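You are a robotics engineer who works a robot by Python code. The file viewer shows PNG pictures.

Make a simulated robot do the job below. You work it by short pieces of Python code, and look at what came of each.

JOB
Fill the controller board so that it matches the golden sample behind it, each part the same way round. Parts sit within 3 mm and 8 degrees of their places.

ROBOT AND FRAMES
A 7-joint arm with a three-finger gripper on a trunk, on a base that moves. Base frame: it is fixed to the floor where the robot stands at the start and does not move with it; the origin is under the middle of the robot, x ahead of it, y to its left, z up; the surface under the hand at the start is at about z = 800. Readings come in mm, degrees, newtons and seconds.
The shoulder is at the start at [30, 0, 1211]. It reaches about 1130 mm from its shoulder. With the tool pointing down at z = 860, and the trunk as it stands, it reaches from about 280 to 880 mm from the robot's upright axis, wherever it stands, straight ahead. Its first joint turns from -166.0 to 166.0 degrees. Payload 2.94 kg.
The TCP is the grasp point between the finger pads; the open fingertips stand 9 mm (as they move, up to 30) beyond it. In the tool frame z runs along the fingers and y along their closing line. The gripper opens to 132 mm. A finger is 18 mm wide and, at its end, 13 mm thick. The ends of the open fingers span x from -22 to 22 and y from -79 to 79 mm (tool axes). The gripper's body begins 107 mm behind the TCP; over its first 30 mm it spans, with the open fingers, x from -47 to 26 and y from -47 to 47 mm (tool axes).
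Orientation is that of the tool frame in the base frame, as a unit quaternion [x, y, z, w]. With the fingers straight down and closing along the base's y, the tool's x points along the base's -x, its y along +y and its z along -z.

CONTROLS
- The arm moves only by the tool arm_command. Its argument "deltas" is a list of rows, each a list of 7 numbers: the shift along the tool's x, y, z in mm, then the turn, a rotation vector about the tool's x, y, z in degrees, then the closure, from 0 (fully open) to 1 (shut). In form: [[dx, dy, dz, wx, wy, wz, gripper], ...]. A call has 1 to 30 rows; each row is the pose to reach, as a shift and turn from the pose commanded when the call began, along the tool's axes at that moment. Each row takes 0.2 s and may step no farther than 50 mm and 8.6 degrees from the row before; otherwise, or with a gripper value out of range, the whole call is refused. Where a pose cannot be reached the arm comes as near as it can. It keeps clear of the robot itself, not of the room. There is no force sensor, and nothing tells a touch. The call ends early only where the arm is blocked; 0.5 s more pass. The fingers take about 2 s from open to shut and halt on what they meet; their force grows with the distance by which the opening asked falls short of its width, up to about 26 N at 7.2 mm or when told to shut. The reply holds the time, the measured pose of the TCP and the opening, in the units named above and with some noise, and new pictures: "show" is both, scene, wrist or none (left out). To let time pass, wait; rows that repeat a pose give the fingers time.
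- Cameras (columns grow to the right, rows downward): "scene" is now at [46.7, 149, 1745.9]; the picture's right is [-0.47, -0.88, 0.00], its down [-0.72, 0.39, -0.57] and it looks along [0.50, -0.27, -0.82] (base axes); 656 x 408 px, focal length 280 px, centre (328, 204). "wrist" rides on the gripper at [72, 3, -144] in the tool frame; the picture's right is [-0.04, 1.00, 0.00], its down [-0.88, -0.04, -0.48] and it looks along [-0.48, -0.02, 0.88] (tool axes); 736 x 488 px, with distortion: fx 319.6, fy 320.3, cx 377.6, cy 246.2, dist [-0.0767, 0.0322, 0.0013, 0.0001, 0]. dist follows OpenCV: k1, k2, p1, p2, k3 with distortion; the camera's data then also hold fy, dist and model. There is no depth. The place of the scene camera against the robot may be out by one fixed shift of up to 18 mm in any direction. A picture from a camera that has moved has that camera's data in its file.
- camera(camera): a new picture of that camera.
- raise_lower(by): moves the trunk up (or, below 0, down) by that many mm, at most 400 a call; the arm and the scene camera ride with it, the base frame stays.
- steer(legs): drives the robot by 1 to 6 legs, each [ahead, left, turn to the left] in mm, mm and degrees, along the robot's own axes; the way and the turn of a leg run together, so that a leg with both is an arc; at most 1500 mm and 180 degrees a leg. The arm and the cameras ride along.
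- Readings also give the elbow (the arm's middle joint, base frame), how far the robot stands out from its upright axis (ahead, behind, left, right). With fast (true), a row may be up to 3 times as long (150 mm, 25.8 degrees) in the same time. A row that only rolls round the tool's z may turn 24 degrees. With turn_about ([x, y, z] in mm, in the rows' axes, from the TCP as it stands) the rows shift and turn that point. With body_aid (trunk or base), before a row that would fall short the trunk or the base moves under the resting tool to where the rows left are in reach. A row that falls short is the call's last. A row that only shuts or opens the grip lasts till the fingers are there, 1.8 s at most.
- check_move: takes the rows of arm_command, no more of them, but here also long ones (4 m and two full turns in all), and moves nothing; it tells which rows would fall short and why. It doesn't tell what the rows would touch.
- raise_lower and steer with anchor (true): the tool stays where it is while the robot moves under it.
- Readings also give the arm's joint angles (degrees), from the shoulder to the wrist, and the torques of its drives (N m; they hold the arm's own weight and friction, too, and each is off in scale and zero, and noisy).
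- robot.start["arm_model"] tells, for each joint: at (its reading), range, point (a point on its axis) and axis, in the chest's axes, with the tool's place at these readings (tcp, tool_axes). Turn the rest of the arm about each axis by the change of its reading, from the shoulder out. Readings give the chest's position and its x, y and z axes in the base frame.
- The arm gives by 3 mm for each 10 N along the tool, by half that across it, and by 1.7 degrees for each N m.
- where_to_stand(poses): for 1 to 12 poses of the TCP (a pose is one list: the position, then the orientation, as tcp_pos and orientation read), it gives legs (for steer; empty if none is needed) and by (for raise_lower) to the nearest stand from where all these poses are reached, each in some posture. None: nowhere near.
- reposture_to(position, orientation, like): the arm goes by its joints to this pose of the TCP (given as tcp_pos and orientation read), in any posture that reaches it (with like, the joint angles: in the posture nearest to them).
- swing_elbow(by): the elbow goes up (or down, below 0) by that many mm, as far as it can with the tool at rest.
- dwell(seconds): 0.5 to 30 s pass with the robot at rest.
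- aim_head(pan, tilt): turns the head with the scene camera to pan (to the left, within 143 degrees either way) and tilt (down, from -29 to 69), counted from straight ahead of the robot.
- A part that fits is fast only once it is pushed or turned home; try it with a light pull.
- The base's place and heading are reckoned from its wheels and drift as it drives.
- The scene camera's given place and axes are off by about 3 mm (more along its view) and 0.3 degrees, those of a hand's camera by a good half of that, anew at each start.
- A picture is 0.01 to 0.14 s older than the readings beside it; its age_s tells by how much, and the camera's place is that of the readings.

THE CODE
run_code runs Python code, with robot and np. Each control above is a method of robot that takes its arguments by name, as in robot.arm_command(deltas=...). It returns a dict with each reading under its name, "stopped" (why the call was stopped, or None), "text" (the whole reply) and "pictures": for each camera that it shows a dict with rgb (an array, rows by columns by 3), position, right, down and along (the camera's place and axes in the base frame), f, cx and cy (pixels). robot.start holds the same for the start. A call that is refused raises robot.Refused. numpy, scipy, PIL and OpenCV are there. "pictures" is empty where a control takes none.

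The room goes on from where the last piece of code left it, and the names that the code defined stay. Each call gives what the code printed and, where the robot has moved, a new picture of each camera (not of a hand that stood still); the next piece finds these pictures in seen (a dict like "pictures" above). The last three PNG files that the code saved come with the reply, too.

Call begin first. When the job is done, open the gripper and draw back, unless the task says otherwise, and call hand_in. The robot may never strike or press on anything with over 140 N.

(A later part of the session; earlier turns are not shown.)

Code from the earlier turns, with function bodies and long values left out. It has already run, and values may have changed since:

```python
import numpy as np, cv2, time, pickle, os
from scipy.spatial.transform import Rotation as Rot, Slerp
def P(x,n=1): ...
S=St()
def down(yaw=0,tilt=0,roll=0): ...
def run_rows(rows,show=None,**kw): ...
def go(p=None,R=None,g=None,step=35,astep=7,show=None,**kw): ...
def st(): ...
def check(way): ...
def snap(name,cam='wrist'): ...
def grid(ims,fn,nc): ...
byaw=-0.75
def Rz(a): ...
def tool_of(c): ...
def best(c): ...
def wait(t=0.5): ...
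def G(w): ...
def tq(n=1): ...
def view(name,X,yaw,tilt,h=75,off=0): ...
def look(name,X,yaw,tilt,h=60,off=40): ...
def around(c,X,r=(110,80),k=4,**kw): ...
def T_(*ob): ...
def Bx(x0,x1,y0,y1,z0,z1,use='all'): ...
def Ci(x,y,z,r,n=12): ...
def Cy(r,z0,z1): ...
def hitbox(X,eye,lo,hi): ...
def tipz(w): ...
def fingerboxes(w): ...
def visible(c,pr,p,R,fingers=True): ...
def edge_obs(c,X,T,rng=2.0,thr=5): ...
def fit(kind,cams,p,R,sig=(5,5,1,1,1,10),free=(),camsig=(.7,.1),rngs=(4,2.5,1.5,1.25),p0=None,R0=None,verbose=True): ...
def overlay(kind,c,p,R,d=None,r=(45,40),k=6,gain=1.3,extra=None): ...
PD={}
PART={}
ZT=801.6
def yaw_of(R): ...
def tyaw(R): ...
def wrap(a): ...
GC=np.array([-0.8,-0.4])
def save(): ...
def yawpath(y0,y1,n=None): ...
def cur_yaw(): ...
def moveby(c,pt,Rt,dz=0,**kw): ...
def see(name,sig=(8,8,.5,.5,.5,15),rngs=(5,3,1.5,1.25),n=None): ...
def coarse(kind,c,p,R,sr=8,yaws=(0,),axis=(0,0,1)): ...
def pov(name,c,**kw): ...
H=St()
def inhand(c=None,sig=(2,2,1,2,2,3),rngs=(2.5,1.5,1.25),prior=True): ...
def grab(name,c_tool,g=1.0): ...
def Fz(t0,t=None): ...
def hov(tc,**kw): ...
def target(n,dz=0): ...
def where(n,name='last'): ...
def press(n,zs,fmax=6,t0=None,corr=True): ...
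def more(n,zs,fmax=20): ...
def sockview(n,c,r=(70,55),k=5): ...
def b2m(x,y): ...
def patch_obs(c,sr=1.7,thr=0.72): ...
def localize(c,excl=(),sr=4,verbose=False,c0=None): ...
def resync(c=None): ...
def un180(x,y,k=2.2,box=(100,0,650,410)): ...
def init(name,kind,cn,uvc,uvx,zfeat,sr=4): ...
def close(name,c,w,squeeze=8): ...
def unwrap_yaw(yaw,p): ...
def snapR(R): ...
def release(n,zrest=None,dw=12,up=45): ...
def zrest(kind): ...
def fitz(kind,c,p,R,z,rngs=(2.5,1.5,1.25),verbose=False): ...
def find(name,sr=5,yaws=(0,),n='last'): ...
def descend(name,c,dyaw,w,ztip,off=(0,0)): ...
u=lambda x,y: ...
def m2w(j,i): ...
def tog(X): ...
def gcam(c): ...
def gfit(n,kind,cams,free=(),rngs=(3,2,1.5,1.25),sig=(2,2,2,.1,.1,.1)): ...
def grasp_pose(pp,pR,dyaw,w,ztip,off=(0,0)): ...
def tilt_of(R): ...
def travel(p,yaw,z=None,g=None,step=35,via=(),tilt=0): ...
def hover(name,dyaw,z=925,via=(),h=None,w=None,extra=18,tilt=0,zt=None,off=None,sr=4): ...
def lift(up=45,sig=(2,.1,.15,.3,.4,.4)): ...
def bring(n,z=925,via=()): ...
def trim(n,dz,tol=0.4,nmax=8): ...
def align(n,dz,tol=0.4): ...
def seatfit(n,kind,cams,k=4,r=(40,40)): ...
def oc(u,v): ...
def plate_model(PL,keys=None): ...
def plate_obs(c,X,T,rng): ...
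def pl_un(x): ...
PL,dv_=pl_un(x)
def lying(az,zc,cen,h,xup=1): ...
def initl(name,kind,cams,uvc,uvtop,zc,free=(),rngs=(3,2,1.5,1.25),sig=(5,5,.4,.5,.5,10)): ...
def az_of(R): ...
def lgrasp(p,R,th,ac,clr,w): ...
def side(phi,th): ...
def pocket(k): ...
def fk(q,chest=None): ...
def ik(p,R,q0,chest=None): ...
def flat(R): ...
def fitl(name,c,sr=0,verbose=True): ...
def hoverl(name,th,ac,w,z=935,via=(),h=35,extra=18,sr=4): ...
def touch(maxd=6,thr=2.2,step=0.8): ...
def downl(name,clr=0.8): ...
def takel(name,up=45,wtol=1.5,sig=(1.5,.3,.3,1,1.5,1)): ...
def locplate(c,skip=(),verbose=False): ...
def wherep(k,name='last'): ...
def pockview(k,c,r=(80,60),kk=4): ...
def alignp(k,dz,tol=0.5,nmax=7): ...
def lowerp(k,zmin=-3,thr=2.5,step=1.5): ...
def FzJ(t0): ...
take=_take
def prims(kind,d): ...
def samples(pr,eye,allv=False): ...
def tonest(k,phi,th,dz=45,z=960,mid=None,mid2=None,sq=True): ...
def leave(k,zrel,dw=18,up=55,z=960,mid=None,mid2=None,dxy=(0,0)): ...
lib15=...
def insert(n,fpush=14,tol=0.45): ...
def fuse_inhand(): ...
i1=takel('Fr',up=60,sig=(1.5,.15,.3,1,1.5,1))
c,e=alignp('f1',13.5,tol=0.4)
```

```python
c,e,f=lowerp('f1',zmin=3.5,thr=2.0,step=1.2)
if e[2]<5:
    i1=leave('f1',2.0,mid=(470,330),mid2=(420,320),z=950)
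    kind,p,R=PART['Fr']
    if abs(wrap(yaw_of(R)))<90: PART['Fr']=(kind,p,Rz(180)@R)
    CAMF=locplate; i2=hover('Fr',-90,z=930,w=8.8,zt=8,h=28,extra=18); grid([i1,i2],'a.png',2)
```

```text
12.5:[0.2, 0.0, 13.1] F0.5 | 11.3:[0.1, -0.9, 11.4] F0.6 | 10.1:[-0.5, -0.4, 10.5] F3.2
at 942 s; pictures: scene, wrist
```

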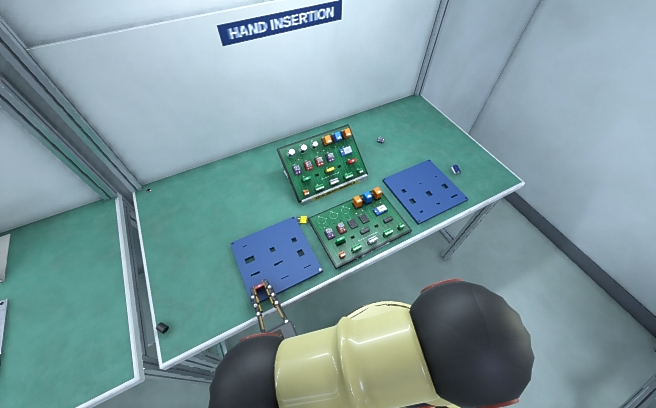

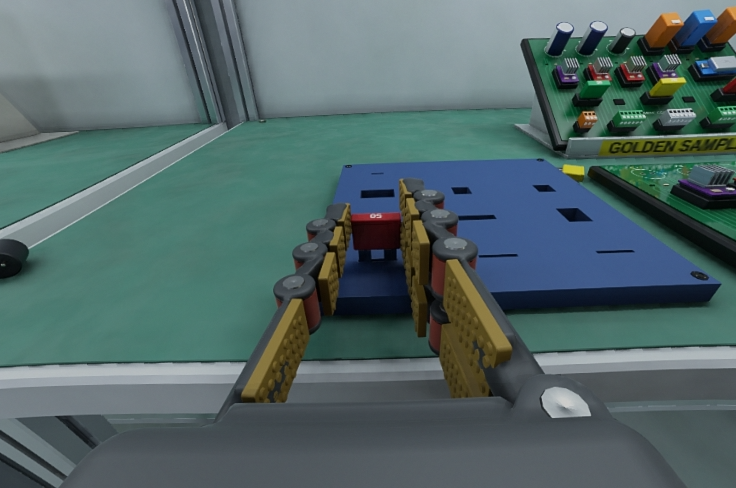

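```python
i0=pockview('f1',c,r=(35,50),kk=7)
go(H.base+[0.5,0.3,13]); wait(0.5); tc=inhand(sig=H.sig)
def lowerp(k,zmin=-3,thr=2.5,step=1.5,aim=(0,0)):
    offs=[]; pl=PD[H.kind]['pl']; aim=np.r_[aim,0]
    for dz in (pl+3.3,pl+2.6,pl+2.0):
        c,e,a=wherep(k); offs.append(S.cp-e); go(np.mean(offs,0)+aim+[0,0,dz]); wait(0.5)
    c,e,a=wherep(k); offs.append(S.cp-e); t0=tq(2); base=np.mean(offs,0)+aim; z=S.cp[2]-base[2]; log=[]; H.base=base; H.t0=t0
    while z>zmin:
        z-=step; go(H.base+[0,0,z]); wait(0.5); f=FzJ(t0); c,e,a=wherep(k); log.append('%.1f:%s F%.1f'%(z,P(e,1),f))
        if f>thr: break
        if e[2]>pl+.3: offs.append(S.cp-e); H.base[:2]=(np.mean(offs[-4:],0)+aim)[:2]
    print(' | '.join(log)); return c,e,f
c,e,f=lowerp('f1',zmin=3.5,thr=2.5,step=1.2,aim=(0.5,0.15)); grid([i0,pockview('f1',c,r=(35,50),kk=7)],'a.png',2)
```

```text
F p [-21.36, -0.53, 30.29] rpy [-179.56, 85.07, -179.44] n 81 inl 0.62 
11.3:[1.0, -0.1, 11.5] F0.0 | 10.1:[0.4, 0.2, 9.9] F0.5 | 8.9:[0.9, 0.1, 9.2] F-1.2 | 7.7:[0.5, -0.0, 7.5] F0.5 | 6.5:[0.3, 0.1, 6.9] F-0.8 | 5.3:[0.3, -0.5, 5.3] F1.1 | 4.1:[0.8, -0.5, 4.6] F0.2 | 2.9:[1.2, -0.4, 3.1] F0.3
at 955 s; pictures: scene, wrist, a.png
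```

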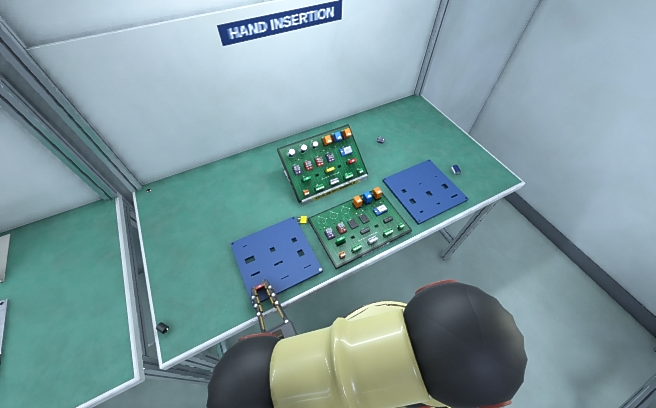

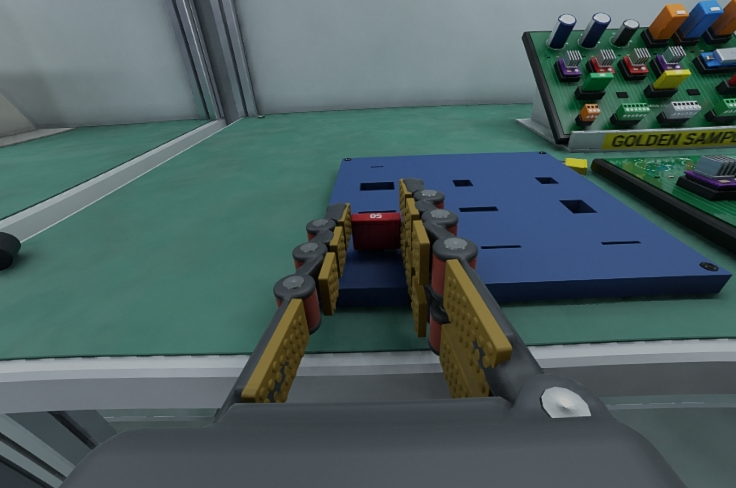

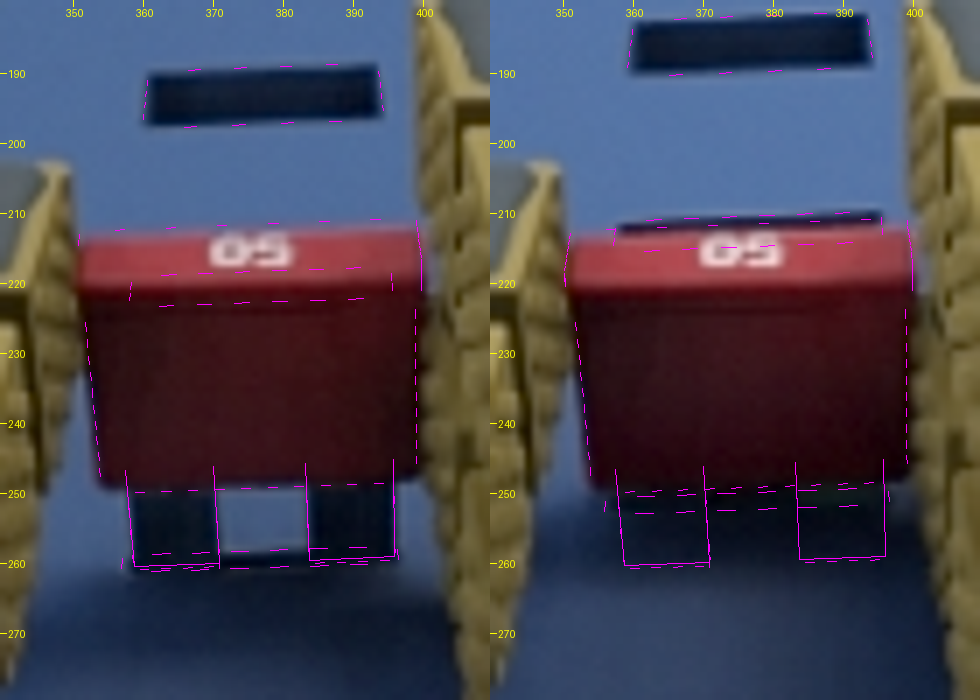

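```python
i1=leave('f1',2.0,mid=(470,330),mid2=(420,320),z=950,dxy=(-0.3,0.2))
kind,p,R=PART['Fr']
if abs(wrap(yaw_of(R)))<90: PART['Fr']=(kind,p,Rz(180)@R)
CAMF=locplate; i2=hover('Fr',-90,z=930,w=8.8,zt=8,h=28,extra=18); grid([i1,i2],'a.png',2)
```

```text
F p [395.2, 196.18, 814.59] rpy [1.09, 0.21, 179.82] n 60 inl 0.77 
t 964.9 p [466.7, 331.2, 950.9] err ([-3.3, 1.2, 0.9], [0.23, 0.23, 0.12]) w 47.1 q [-37.0, 22.0, 11.0, 106.0, 0.0, 41.0, -143.0] elb [222.9, 142.6, 1507.3]
t 969.3 p [391.6, 195.5, 878.4] err ([-3.2, -0.0, 0.4], [-0.08, -0.08, 0.35]) w 26.7 q [-28.0, 13.0, 21.0, 123.0, 0.0, 22.0, -62.0] elb [214.4, 101.1, 1511.1]
F p [396.72, 196.66, 814.62] rpy [0.02, -0.03, 178.45] n 40 inl 0.92
at 969 s; pictures: scene, wrist, a.png
```

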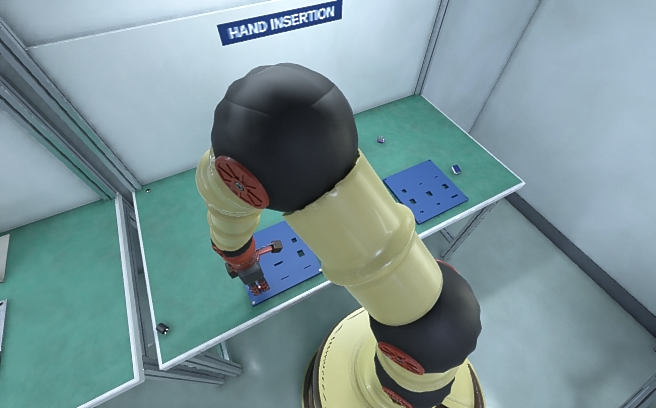

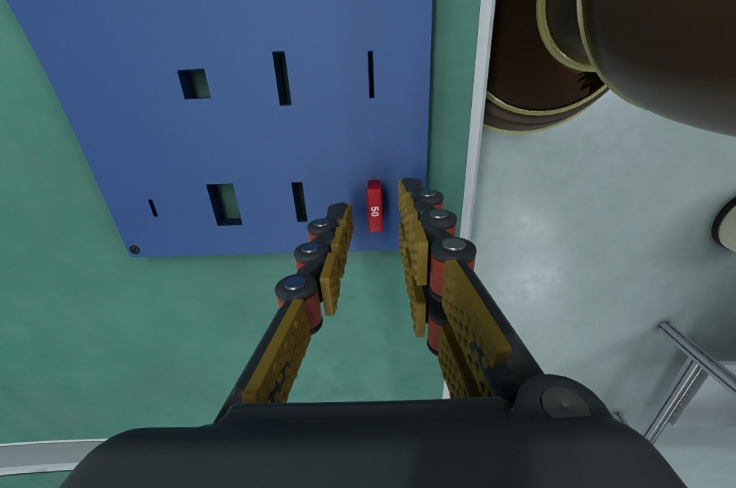

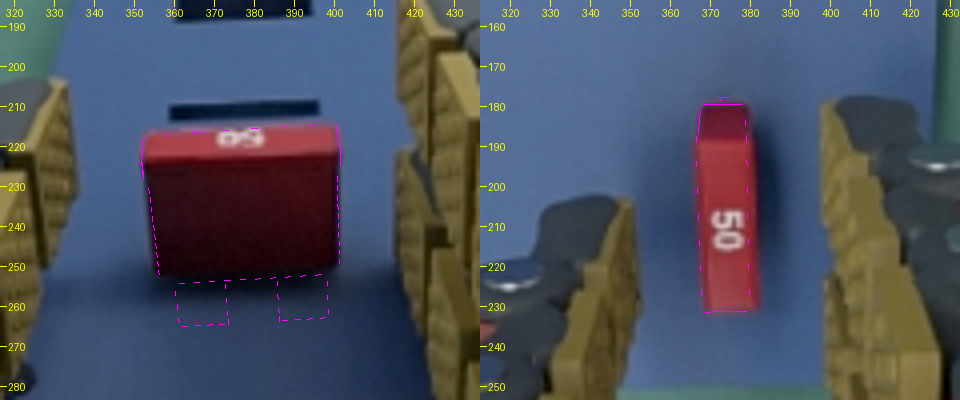

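```python
FL_=dict(PD['F']); FU_=dict(PD['F'],hx=4.0,cx=4.35,hy=13.9); PD['F']=FU_
H.c=find('Fr'); i1=take('Fr'); CAMF=best; i2=bring('F3',z=935); grid([i1,i2],'a.png',2)
```

```text
F p [395.99, 196.79, 814.62] rpy [0.01, -0.0, -179.89] n 45 inl 0.96 
  off in tool [-0.36, -0.32, 0.24] yaw -0.99
  width 9.0 expected in hand [-1.19, -0.77, 35.63]
F p [-1.44, -0.48, 35.68] rpy [179.45, 0.06, 90.46] n 49 inl 0.82 
  w 9.0
t 985.6 p [411.1, -280.1, 894.8] err ([-1.0, 0.5, -0.3], [-0.08, -0.08, 0.13]) w 9.0 q [36.0, 16.0, 21.0, 113.0, -0.0, 30.0, 54.0] elb [213.0, -137.2, 1504.6]
F p [-1.32, -0.58, 35.62] rpy [179.66, 0.02, 89.71] n 46 inl 0.87 
  at [0.15, 0.42, 29.34] [-0.48, 0.08, 0.64] n (77, 30)
  at [0.13, 0.38, 14.27] [0.24, -0.27, 0.17] n (66, 28)
  trim [0.1, 0.4, 14.3] [0.2, -0.3, 0.2] (66, 28)
at 987 s; pictures: scene, wrist, a.png
```

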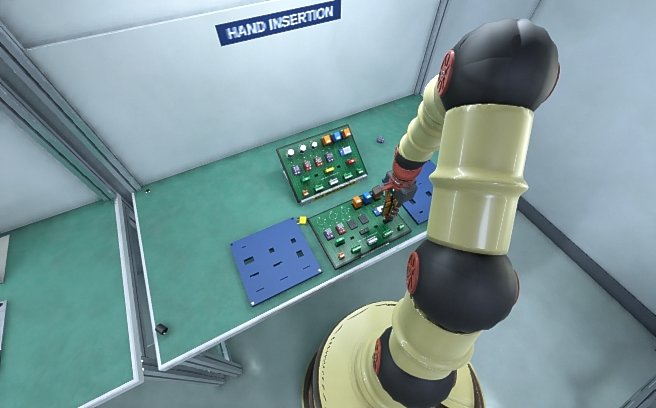

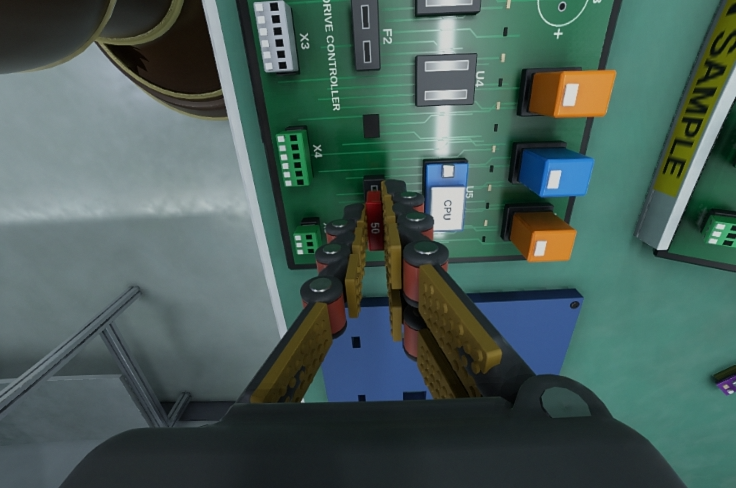

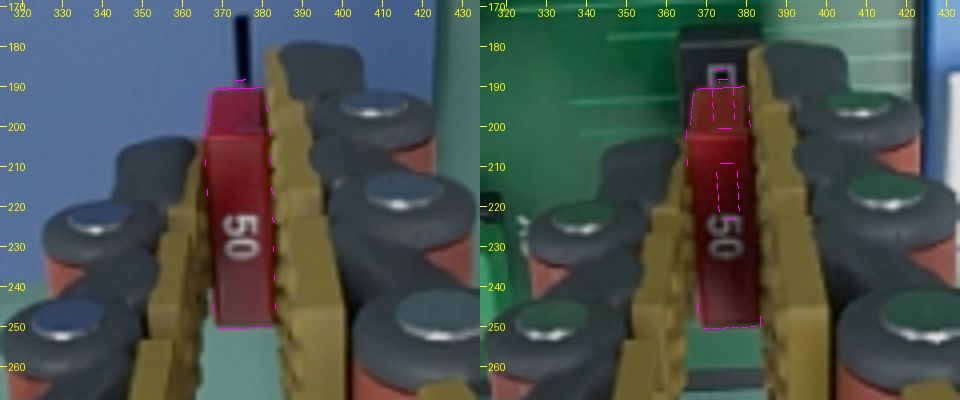

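```python
H.p[1]=-0.5
def rgrasp(p,R,amid,clr,w):
    az=az_of(R); a=np.array([np.cos(np.radians(az)),np.sin(np.radians(az)),0]); Rt=down(az)
    return np.r_[p[:2]+a[:2]*amid,ZT+clr]-Rt@[GC[0],GC[1],tipz(w)],Rt
def footprint(tp,tR,w,z=None):
    out=[]
    for lo,hi in fingerboxes(w):
        y0,y1=(lo[1],lo[1]+13.2) if lo[1]>0 else (hi[1]-13.2,hi[1])
        q=np.array([[lo[0],y0,hi[2]],[hi[0],y0,hi[2]],[hi[0],y1,hi[2]],[lo[0],y1,hi[2]],[lo[0],y0,hi[2]]])+[GC[0],GC[1],0]; q=q@tR.T+tp
        if z is not None: q[:,2]=z
        out.append(q)
    return out
if insert('F3'):
    i1=release('F3',dw=10,up=55); PD['F']=FL_
    kind,p,R=PART['Fy']; gp,gR=rgrasp(p,R,15.5,0,37)
    travel(gp+[0,0,45],unwrap_yaw(tyaw(gR),gp),z=935,g=G(37),via=[(450,-100)]); wait(1); st()
    c=localize(snap('last'),verbose=True); fitl('Fy',c,4); kind,p,R=PART['Fy']; gp,gR=rgrasp(p,R,15.5,0,37)
    i2=overlay('F',c,p,R,r=(90,70),k=4,extra=footprint(gp,gR,37,815)); grid([i1,i2],'a.png',2)
```

```text
[0.1, 0.1, 12.3] | 10.8:[0.1, -0.2, 10.6] F0.2 | 9.3:[0.6, -0.1, 9.0] F-0.8 | 7.8:[0.2, -0.0, 8.0] F0.2 | 6.3:[0.2, -0.1, 6.4] F-0.1 | 4.8:[0.2, -0.1, 4.9] F-0.1 | 3.3:[0.3, -0.1, 3.3] F-0.1 | 1.8:[0.3, -0.1, 1.8] F-0.6 | 0.3:[0.3, -0.1, 0.3] F-0.8 | -1.2:[0.0, -0.2, -0.7] F0.2 | -2.7:[0.0, -0.2, -0.7] F3.8 | -4.2:[0.0, -0.2, -0.8] F7.6 | -5.7:[0.0, -0.1, -0.8] F9.2 | -7.2:[0.0, -0.1, -0.9] F12.7 | -8.7:[0.0, -0.1, -0.9] F15.5 | pull -1.9:-0.93 F-1.0 | pull -0.1:-0.91 F-4.2
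FAST
seated F3 [-0.27, 0.76, 0.89] [0.6, 0.8, 0.1]
t 1015.7 p [559.1, -27.0, 876.3] err ([-2.0, -0.1, 0.5], [-0.06, 0.1, 0.32]) w 37.1 q [3.0, 22.0, 22.0, 104.0, 0.0, 32.0, 113.0] elb [302.3, -14.6, 1475.4]
loc n (132, 39) of 132 44 med 0.07 shift [2.08, -1.02, 0.37] [0.01, -0.08, 0.14]
  Fy [566.7, -15.08, 805.8] az -120.69
at 1016 s; pictures: scene, wrist, a.png
```

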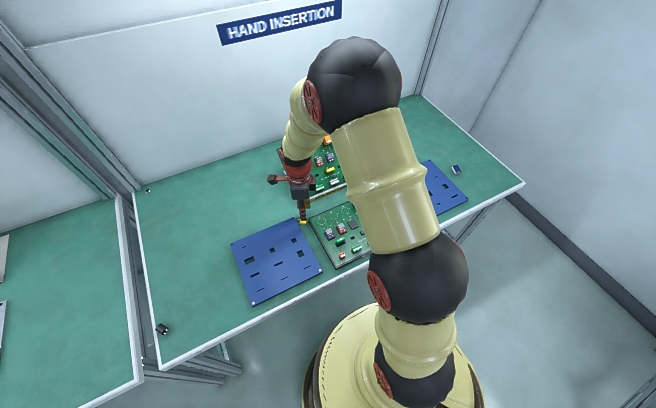

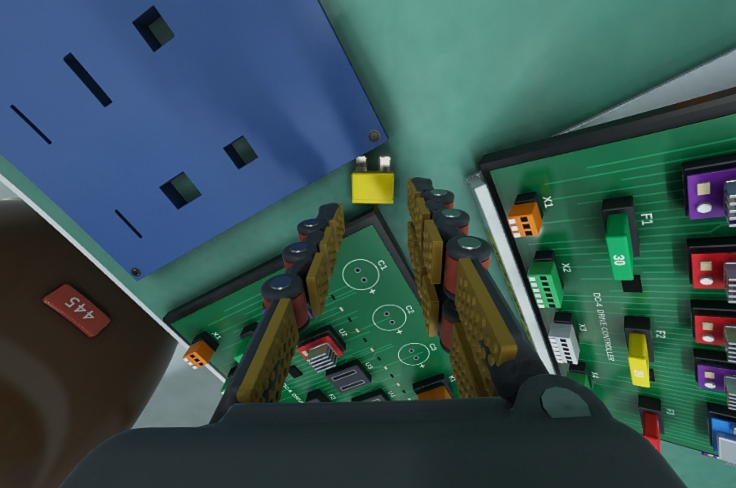

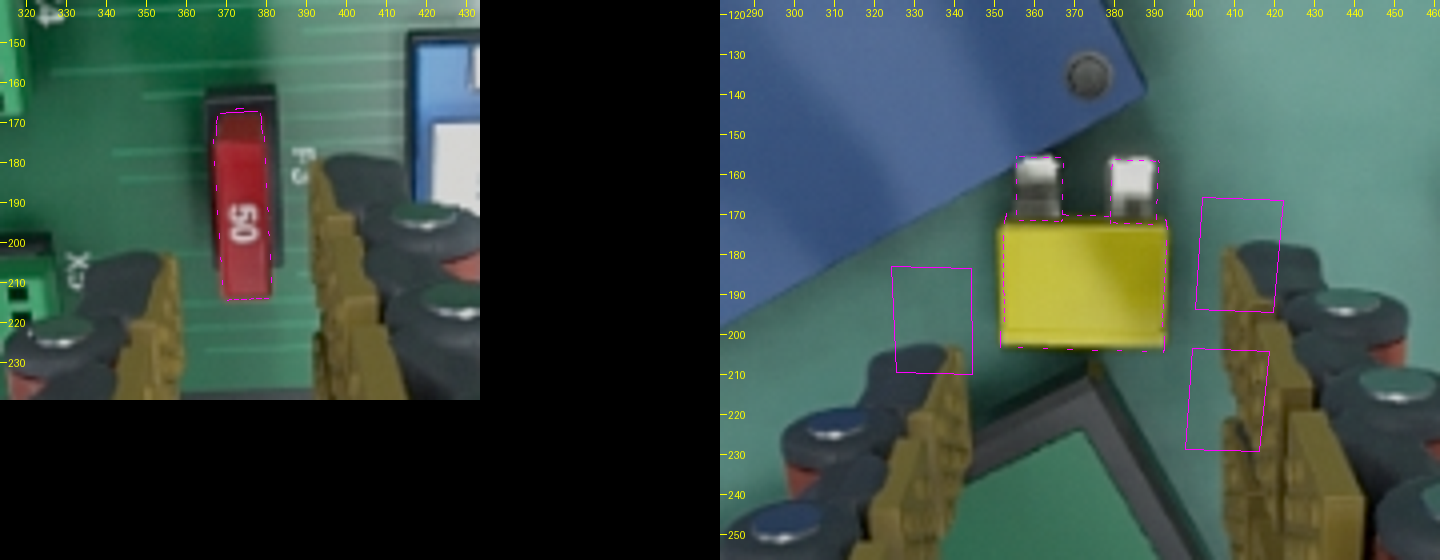

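```python
gp,gR=rgrasp(p,R,15.5,20,37); moveby(c,gp,gR,step=12); wait(0.8)
c=localize(snap('last')); fitl('Fy',c); kind,p,R=PART['Fy']; gp,gR=rgrasp(p,R,15.5,3.5,37); moveby(c,gp,gR,step=5); wait(0.8)
c=localize(snap('last')); fitl('Fy',c); kind,p,R=PART['Fy']; gp,gR=rgrasp(p,R,15.5,3.5,37); tp,tR=tool_of(c); print('off',P(gp-tp,2),wrap(tyaw(gR)-tyaw(tR)))
assert np.abs(gp-tp).max()<1.6
go(S.cp+(gp-tp)*0.7); wait(.5); z1=S.cp[2]; zc=touch(7); print('felt',z1-zc); assert 1.5<z1-zc<6
go(np.r_[S.cp[:2],zc+0.8]); wait(0.5); c=localize(snap('last')); fitl('Fy',c); zt=tool_of(c)[0][2]; print('tool z',zt)
close('Fy',c,28.7); assert abs(S.w-28.7)<1.5
go(S.cp+[0,0,20],step=4); go(S.cp+[0,0,30],step=12); wait(.5); H.sig=(1.5,.3,.3,1,1.5,2); tc=inhand(sig=H.sig); i1=hov(tc,r=(60,50),k=4)
travel((480,330,zt+8),-100,z=900,via=[(540,100)]); wait(1); st()
zc=touch(12); i1.save('a.png')
```

```text
Fy [566.93, -14.89, 805.81] az -120.18
  Fy [566.25, -14.73, 805.8] az -119.18
off [0.55, 0.01, -0.44] 1.1652317053614354
  touch [-0.3, 0.3, -0.5, -0.2, 0.2, 1.3, 3.7]
felt 4.037569221026956
  Fy [566.39, -14.49, 805.79] az -119.37
tool z 830.667412447615
  width 29.1 expected in hand [14.54, -1.05, 24.9]
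F p [14.56, -0.78, 25.14] rpy [15.74, 87.44, -164.9] n 94 inl 0.77 
t 1040.1 p [478.6, 330.1, 839.7] err ([-1.4, 0.1, 1.0], [-0.16, 0.01, -0.07]) w 29.1 q [-36.0, 27.0, 24.0, 98.0, -0.0, 31.0, 136.0] elb [272.2, 179.6, 1441.4]
  touch [0.2, -0.1, -0.2, 0.4, -0.1, -0.1, 0.2, 0.5, -0.0, -0.1, -0.1, 1.5, 1.4, 4.5]
at 1054 s; pictures: scene, wrist, a.png
```

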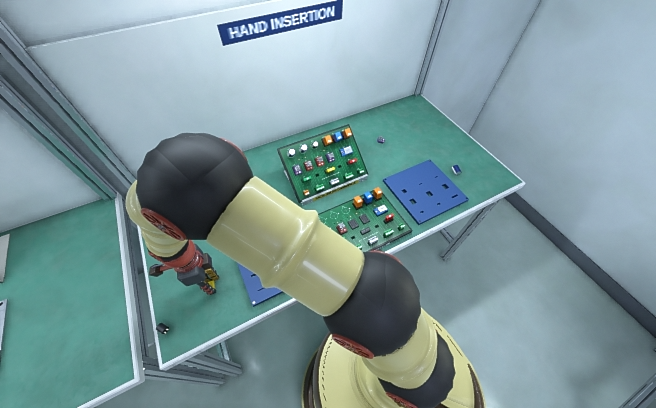

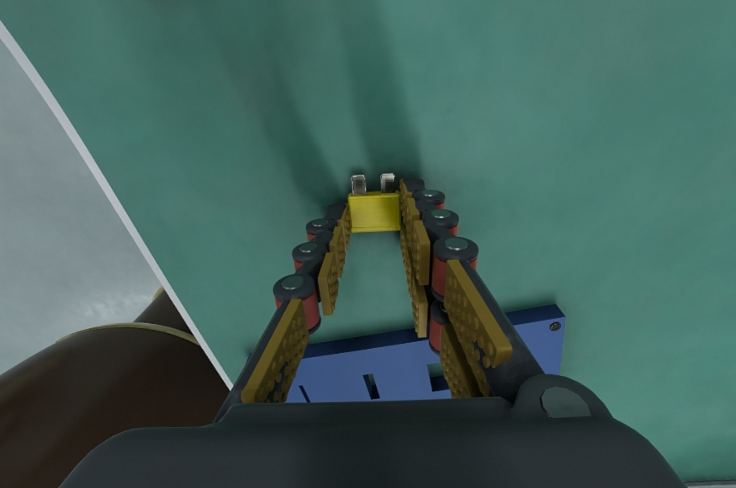

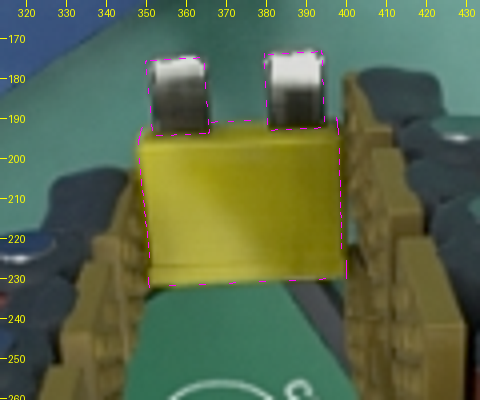

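```python
go(np.r_[S.cp[:2],zc+0.8]); c=best(snap('last')); tp,tR=tool_of(c); PART['Fy']=('F',tp+tR@H.p,tR@H.R)
w=S.w; run_rows([(S.cp,S.cR,G(x)) for x in (w-4,w,w+4,w+14)]); wait(0.6); go(S.cp+[0,0,40],step=10)
i1=hoverl('Fy',6,-2,28.7,z=890,h=28,extra=15); i2=downl('Fy',clr=0.4); grid([i1,i2],'a.png',2)
```

```text
t 1065.1 p [474.4, 320.3, 862.1] err ([-1.4, -0.7, 1.5], [-0.14, 0.01, 0.01]) w 43.6 q [-34.0, 21.0, 27.0, 101.0, 10.0, 27.0, -56.0] elb [256.2, 152.4, 1463.9]
  Fy [481.22, 344.49, 805.8] az -100.62
  Fy [480.62, 343.21, 805.8] az -100.11
  off [0.08, -0.74, 1.15] 0.47
  Fy [480.5, 343.99, 805.8] az -100.41
  off [-0.19, 0.53, -0.74] 0.17
  touch [-0.6, -0.1, 0.2, -0.1, -0.7, 1.4, 2.1, 4.0]
  table felt 4.72 below; expected 3.87
  Fy [480.28, 344.81, 805.81] az -100.33
at 1077 s; pictures: scene, wrist, a.png
```

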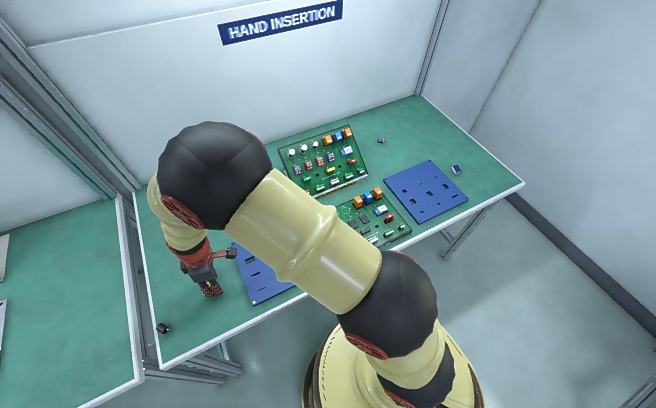

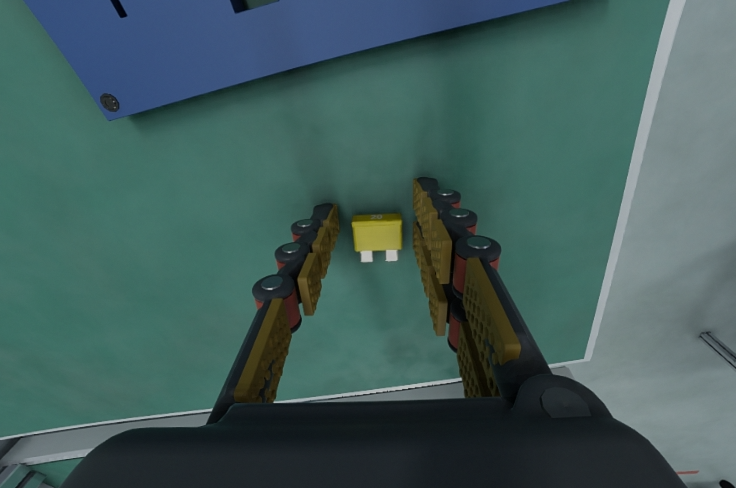

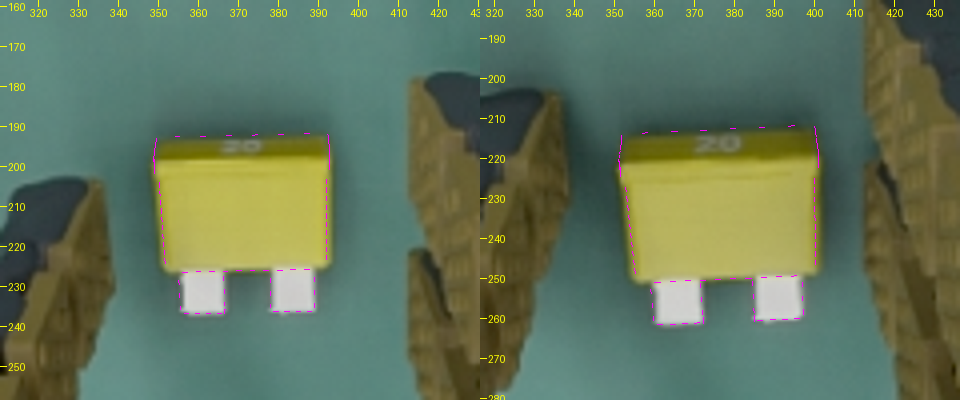

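```python
i1=takel('Fy',up=60,sig=(1.5,.15,.3,1,1.5,1)); print(P(H.R,2)); fuse_inhand()
i2=tonest('f1',PL['yaw'],6,mid=(470,330),mid2=(420,320),z=950)
c,e=alignp('f1',14.5,tol=0.8); c,e,f=lowerp('f1',zmin=3.5,thr=2.5,step=1.2,aim=(0.5,0.1)); grid([i1,pockview('f1',c,r=(45,40),kk=5)],'a.png',2)
```

```text
width 28.8 expected in hand [-22.0, 0.24, 30.08]
F p [-21.73, -0.68, 29.98] rpy [-168.99, 82.87, -168.44] n 73 inl 0.63 
  w 28.8
[[-0.12, -0.01, 0.99], [-0.02, 1.0, 0.01], [-0.99, -0.02, -0.12]]
F p [-21.66, -0.66, 30.3] rpy [-179.72, 84.9, -179.51] n 72 inl 0.61 
t 1093.2 p [365.2, 196.8, 884.4] err ([-2.4, -0.4, 0.5], [-0.08, 0.0, -0.11]) w 28.8 q [-71.0, -9.0, 96.0, 96.0, -108.0, 86.0, 3.0] elb [92.3, 181.2, 1322.7]
F p [-22.17, -0.71, 30.3] rpy [-178.82, 85.12, -178.87] n 73 inl 0.56 
[1.3, -3.33, 46.18] [-0.4, 0.3, -0.4] (102, 103)
  at [1.28, -3.34, 46.2] [-0.4, 0.3, -0.4] (102, 103)
  at [-0.22, -0.86, 13.61] [0.0, 0.1, 0.1] (136, 137)
  at [-0.23, 0.53, 14.9] [-0.0, 0.1, 0.1] (134, 138)
11.3:[0.9, 0.1, 11.8] F-0.0 | 10.1:[0.1, -0.3, 10.2] F0.1 | 8.9:[0.6, -0.3, 9.3] F0.1 | 7.7:[0.7, 0.1, 7.6] F0.3 | 6.5:[0.4, 0.5, 6.5] F-1.5 | 5.3:[0.9, 0.5, 5.9] F-0.6 | 4.1:[0.9, -0.4, 4.2] F0.6 | 2.9:[0.3, 0.1, 3.7] F-0.1
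at 1108 s; pictures: scene, wrist, a.png
```

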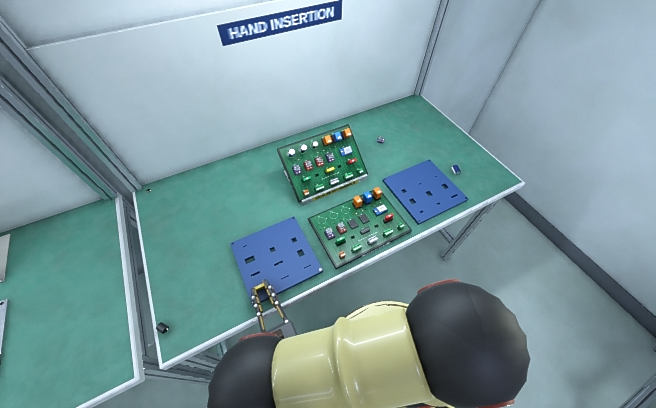

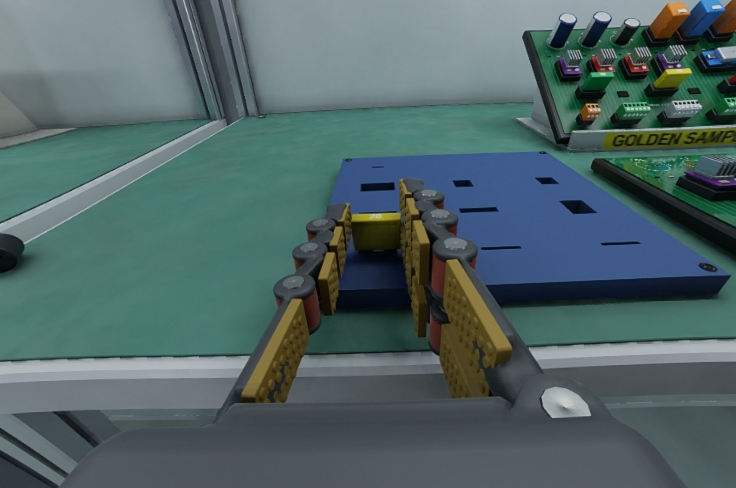

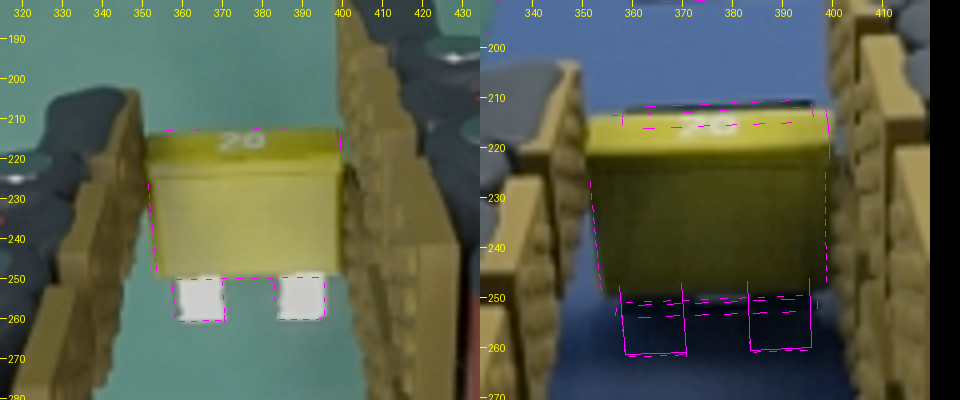

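```python
i1=leave('f1',1.8,mid=(470,330),mid2=(420,320),z=950,dxy=(-0.2,0))
kind,p,R=PART['Fy']
if abs(wrap(yaw_of(R)))>90: PART['Fy']=(kind,p,Rz(180)@R)
PD['F']=FU_; CAMF=locplate; i2=hover('Fy',90,z=930,w=8.8,zt=8,h=28,extra=18); i3=take('Fy'); CAMF=best; i4=bring('F2',z=935); grid([i1,i2,i3,i4],'a.png',2)
```

```text
F p [396.71, 196.75, 814.92] rpy [0.19, 3.83, 178.71] n 69 inl 0.68 
t 1118.2 p [468.1, 330.8, 950.4] err ([-1.9, 0.8, 0.4], [0.11, -0.0, -0.02]) w 46.4 q [-37.0, 22.0, 10.0, 107.0, 0.0, 41.0, -143.0] elb [221.7, 141.6, 1509.2]
t 1122.7 p [394.6, 194.5, 878.7] err ([-2.2, -1.4, 0.4], [0.24, -0.08, 0.16]) w 26.5 q [-28.0, 13.0, 20.0, 124.0, 0.0, 22.0, -61.0] elb [217.9, 101.8, 1514.0]
F p [395.96, 197.2, 814.62] rpy [0.03, -0.03, -2.25] n 58 inl 0.78 
  off in tool [0.07, -0.04, 0.82] yaw 0.11
  off in tool [0.58, -0.03, -0.47] yaw 0.18
  width 8.9 expected in hand [-0.38, -0.3, 34.91]
F p [-0.53, -0.5, 34.98] rpy [-179.63, 0.01, -89.86] n 43 inl 0.74 
  w 8.9
t 1144.9 p [411.5, -188.0, 894.5] err ([-0.8, -1.3, 0.1], [-0.08, 0.08, -0.2]) w 8.9 q [26.0, 12.0, 22.0, 120.0, 0.0, 26.0, -116.0] elb [211.2, -87.8, 1517.2]
F p [-0.54, -0.58, 34.87] rpy [179.64, -0.18, -89.18] n 41 inl 0.78 
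  at [0.3, -1.29, 30.74] [-0.36, 0.23, -0.88] n (149, 53)
  at [-0.55, -0.37, 13.44] [0.01, -0.06, 0.09] n (147, 52)
  trim [-0.5, -0.4, 13.5] [-0.0, 0.5, 12.8] [0.0, 0.5, 13.2] [-0.2, 0.0, 13.8] [0.0, -0.1, 0.1] (146, 52)
at 1150 s; pictures: scene, wrist, a.png
```

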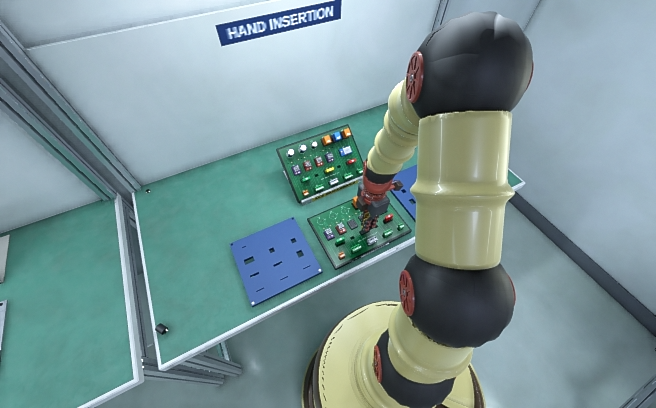

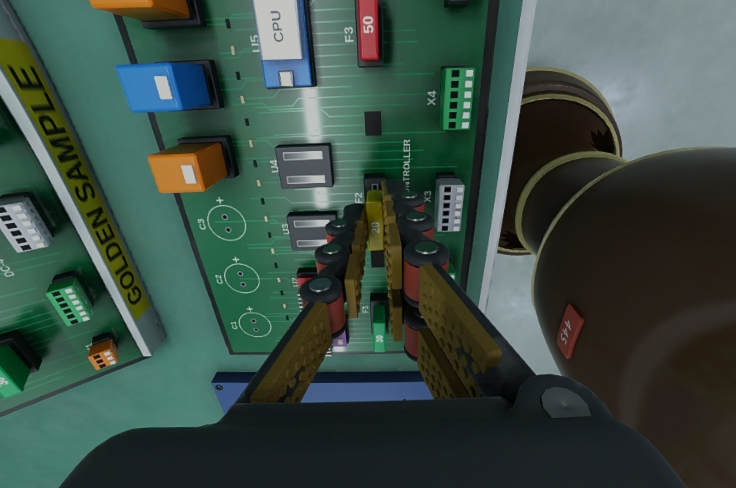

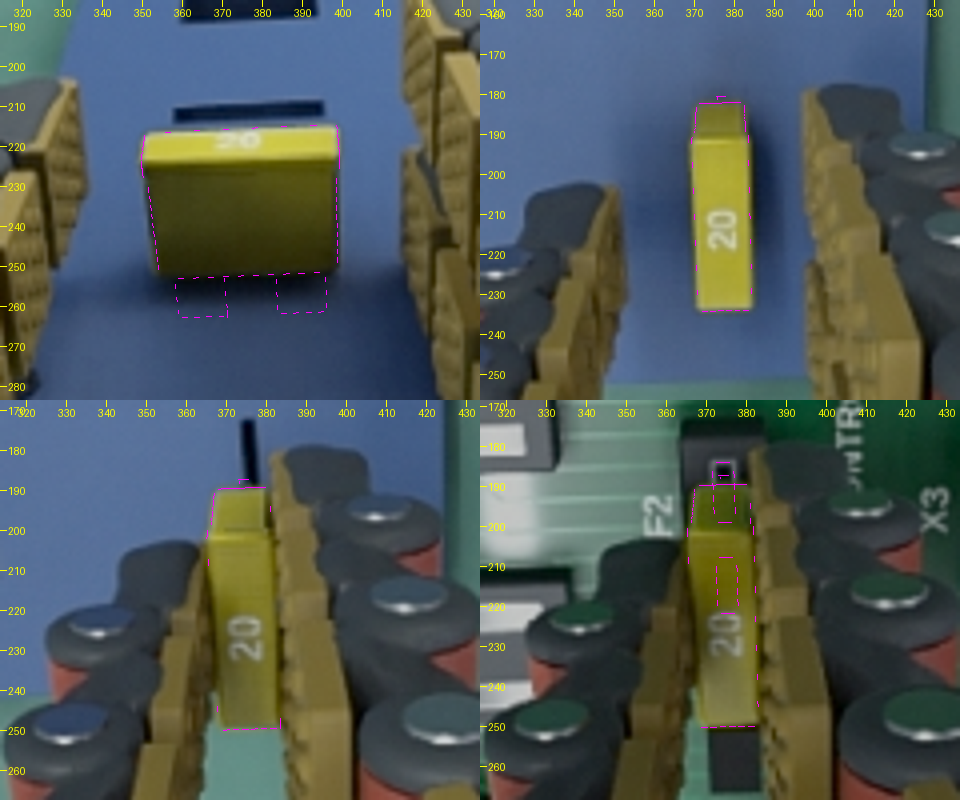

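```python
if insert('F2'):
    i1=release('F2',dw=10,up=55)
    kind,p,R=PART['Ck']; gp,gR=lgrasp(p,R,12,1.2,0,21.8)
    travel(gp+[0,0,45],200,z=935,g=G(40),via=[(450,200)],tilt=-12); wait(1); st()
    c=fitl('Ck',best(snap('ck1')),5); grid([i1,pov('Ck',c,r=(60,50),k=4)],'a.png',2)
    kind,p,R=PART['Ck']; gp,gR=lgrasp(p,R,12,1.2,0,21.8); print(check([(gp+[0,0,40],gR),(gp,gR)]))
```

```text
[-0.1, 0.0, 12.7] | 11.2:[0.0, -0.0, 11.9] F-0.2 | 9.7:[0.1, -0.1, 10.1] F-0.3 | 8.2:[0.1, -0.1, 8.4] F-0.4 | 6.7:[0.1, -0.1, 7.0] F-1.2 | 5.2:[0.1, -0.1, 5.3] F-0.5 | 3.7:[0.1, -0.2, 3.8] F-1.4 | 2.2:[0.2, -0.2, 2.1] F-1.6 | 0.7:[0.2, -0.3, 1.0] F-1.6 | -0.8:[0.2, -0.1, -0.2] F-0.0 | -2.3:[0.2, -0.1, -0.2] F3.2 | -3.8:[0.2, -0.0, -0.2] F4.4 | -5.3:[0.2, -0.1, -1.0] F7.9 | -6.8:[0.2, -0.1, -2.6] F7.3 | -8.3:[0.2, -0.1, -3.7] F7.8 | pull -4.7:-3.76 F-1.3 | pull -2.9:-3.74 F-4.6
FAST
seated F2 [-0.48, -0.44, 1.36] [1.1, 1.4, 0.3]
t 1178.8 p [431.3, 493.5, 878.7] err ([-3.3, 0.9, -0.3], [0.03, 0.02, 0.15]) w 40.3 q [-48.0, 40.0, 15.0, 79.0, 7.0, 57.0, -156.0] elb [264.1, 259.7, 1403.4]
  Ck [408.77, 477.16, 812.49] az 35.14
every row is in reach
at 1179 s; pictures: scene, wrist, a.png
```

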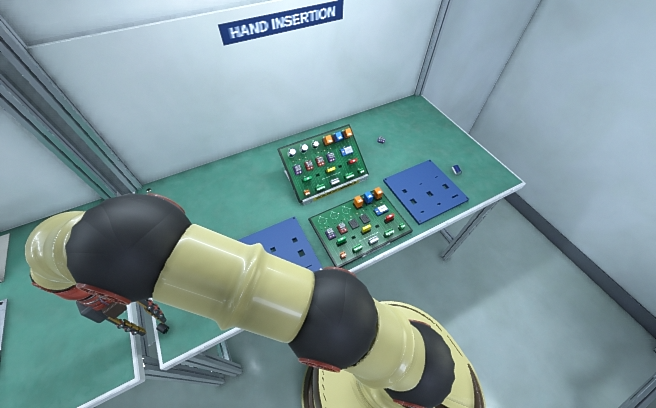

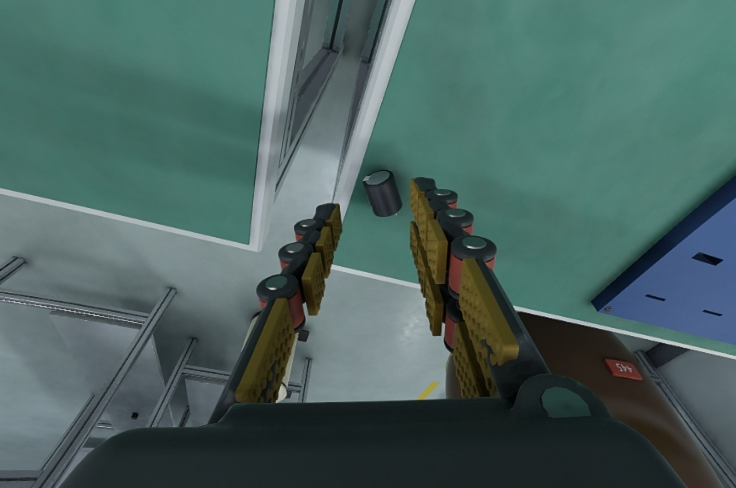

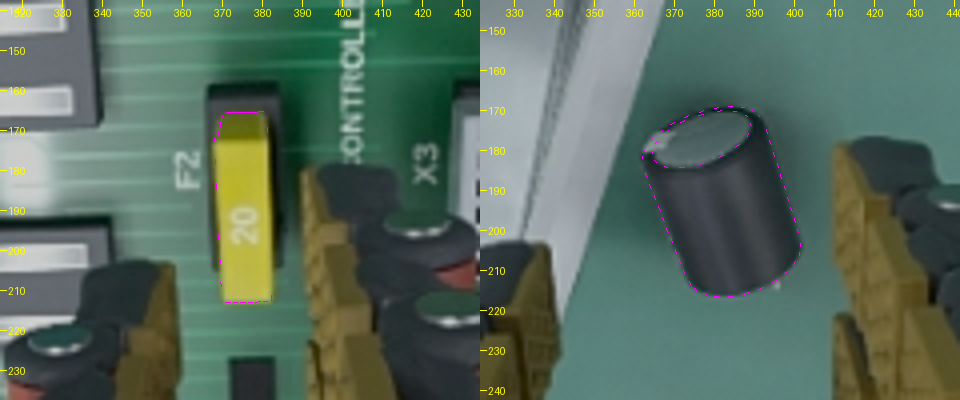

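```python
H.lg=(12,1.2,21.8); moveby(c,gp+[0,0,30],gR,step=10); wait(1); st(); H.c=fitl('Ck',best(snap('last')),3)
i1=downl('Ck',clr=0.6); i1.save('a.png'); st()
```

```text
t 1180.8 p [432.9, 493.3, 864.3] err ([-4.0, 0.3, 0.1], [0.29, 0.06, 0.22]) w 40.3 q [-49.0, 42.0, 15.0, 77.0, 4.0, 57.0, -168.0] elb [262.5, 273.7, 1388.8]
  Ck [408.56, 477.21, 812.49] az 35.23
  Ck [409.05, 477.59, 812.49] az 34.78
  off [0.44, 0.45, -1.23] -0.32
  Ck [409.36, 477.21, 812.49] az 35.19
  off [-0.49, 0.36, -0.0] 0.12
  touch [0.1, 0.0, -0.3, -0.0, 2.1, 1.8, 4.8]
  table felt 3.62 below; expected 2.71
  Ck [407.96, 477.03, 812.51] az 34.4
t 1192.5 p [434.4, 494.3, 834.2] err ([-2.8, 0.1, 0.9], [0.06, -0.35, -0.07]) w 40.3 q [-50.0, 44.0, 16.0, 76.0, 3.0, 55.0, -168.0] elb [270.8, 277.6, 1372.7]
at 1193 s; pictures: scene, wrist, a.png
```

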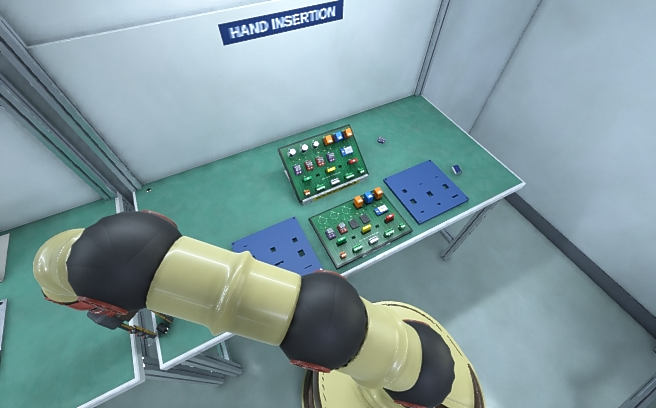

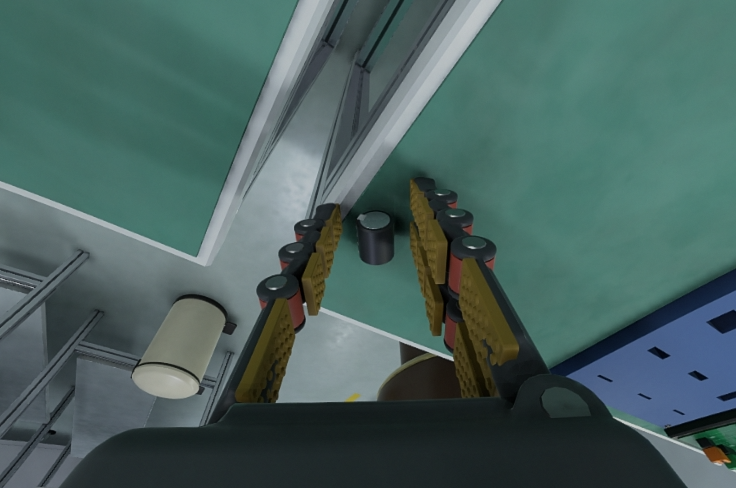

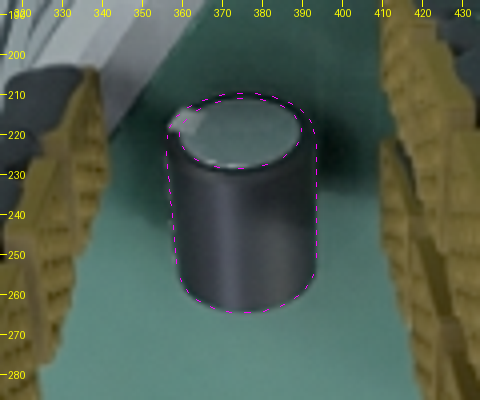

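```python
close('Ck',H.c,21.8); assert abs(S.w-21.8)<1.5
go(S.cp+[0,0,5],step=3); wait(0.5); H.sig=(1.5,.2,.3,1,1.5,1); H.p[1]=H.p0[1]=-0.45; tc=inhand(sig=H.sig); print(S.w); i1=hov(tc,r=(60,50),k=4)
go(S.cp+[30,-100,5],step=12); wait(0.5); tc=inhand(sig=H.sig); print(S.w,P(H.R,2)); grid([i1,hov(tc,r=(60,50),k=4)],'a.png',2)
```

```text
width 21.5 expected in hand [-25.82, -0.98, 28.62]
Ck p [-25.57, -0.45, 28.81] rpy [178.78, 78.67, 178.24] n 54 inl 0.85 
21.5
Ck p [-25.61, -0.38, 28.81] rpy [178.78, 78.71, 178.22] n 54 inl 0.89 
21.5 [[-0.2, 0.01, 0.98], [0.01, 1.0, -0.01], [-0.98, 0.0, -0.2]]
at 1203 s; pictures: scene, wrist, a.png
```

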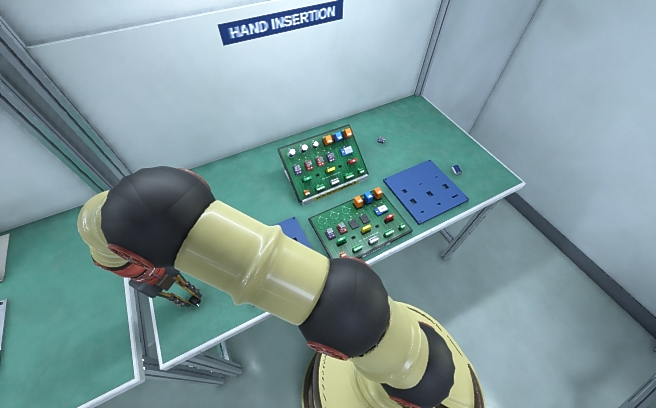

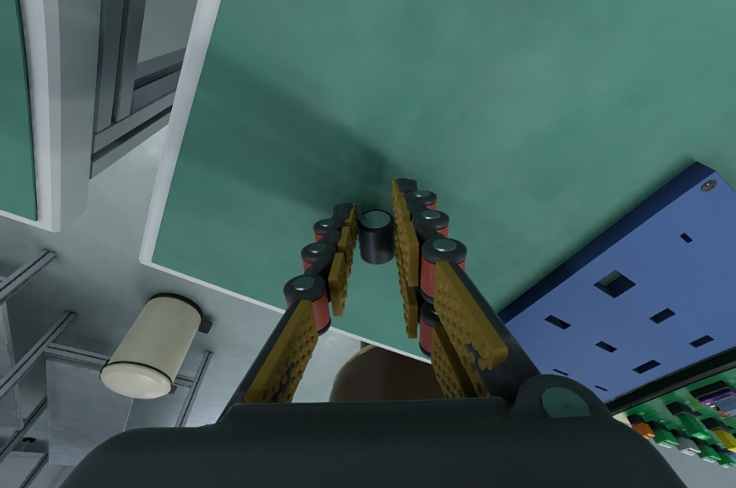

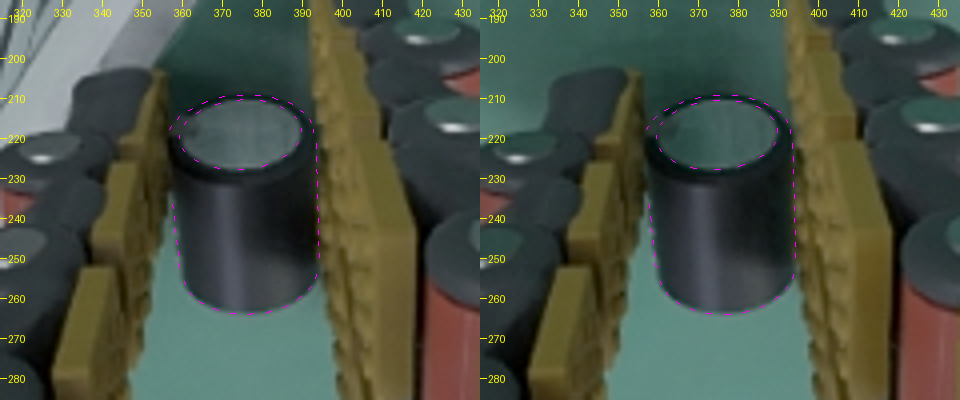

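```python
H.R=H.R@Rz(180); H.R0=H.R0@Rz(180); H.sig=(1.5,.2,.3,.5,.7,.5)
i1=tonest('k1',-90,12,mid=(500,200),z=950)
c,e=alignp('k1',10,tol=0.9); c,e,f=lowerp('k1',zmin=-3,thr=2.2,step=1.3); grid([i1,pockview('k1',c)],'a.png',2)
```

```text
STOPPED: stopped in row 10: the arm was blocked; the commanded pose is now the measured one [480.0, 408.5, 834.1]
Traceback (most recent call last):
  File "code99", line 2, in <module>
    i1=tonest('k1',-90,12,mid=(500,200),z=950)
  File "code79", line 7, in tonest
    path(way,step=20,astep=5); wait(1); st()
    ~~~~^^^^^^^^^^^^^^^^^^^^^
RuntimeError: stopped
at 1206 s; pictures: scene, wrist
```

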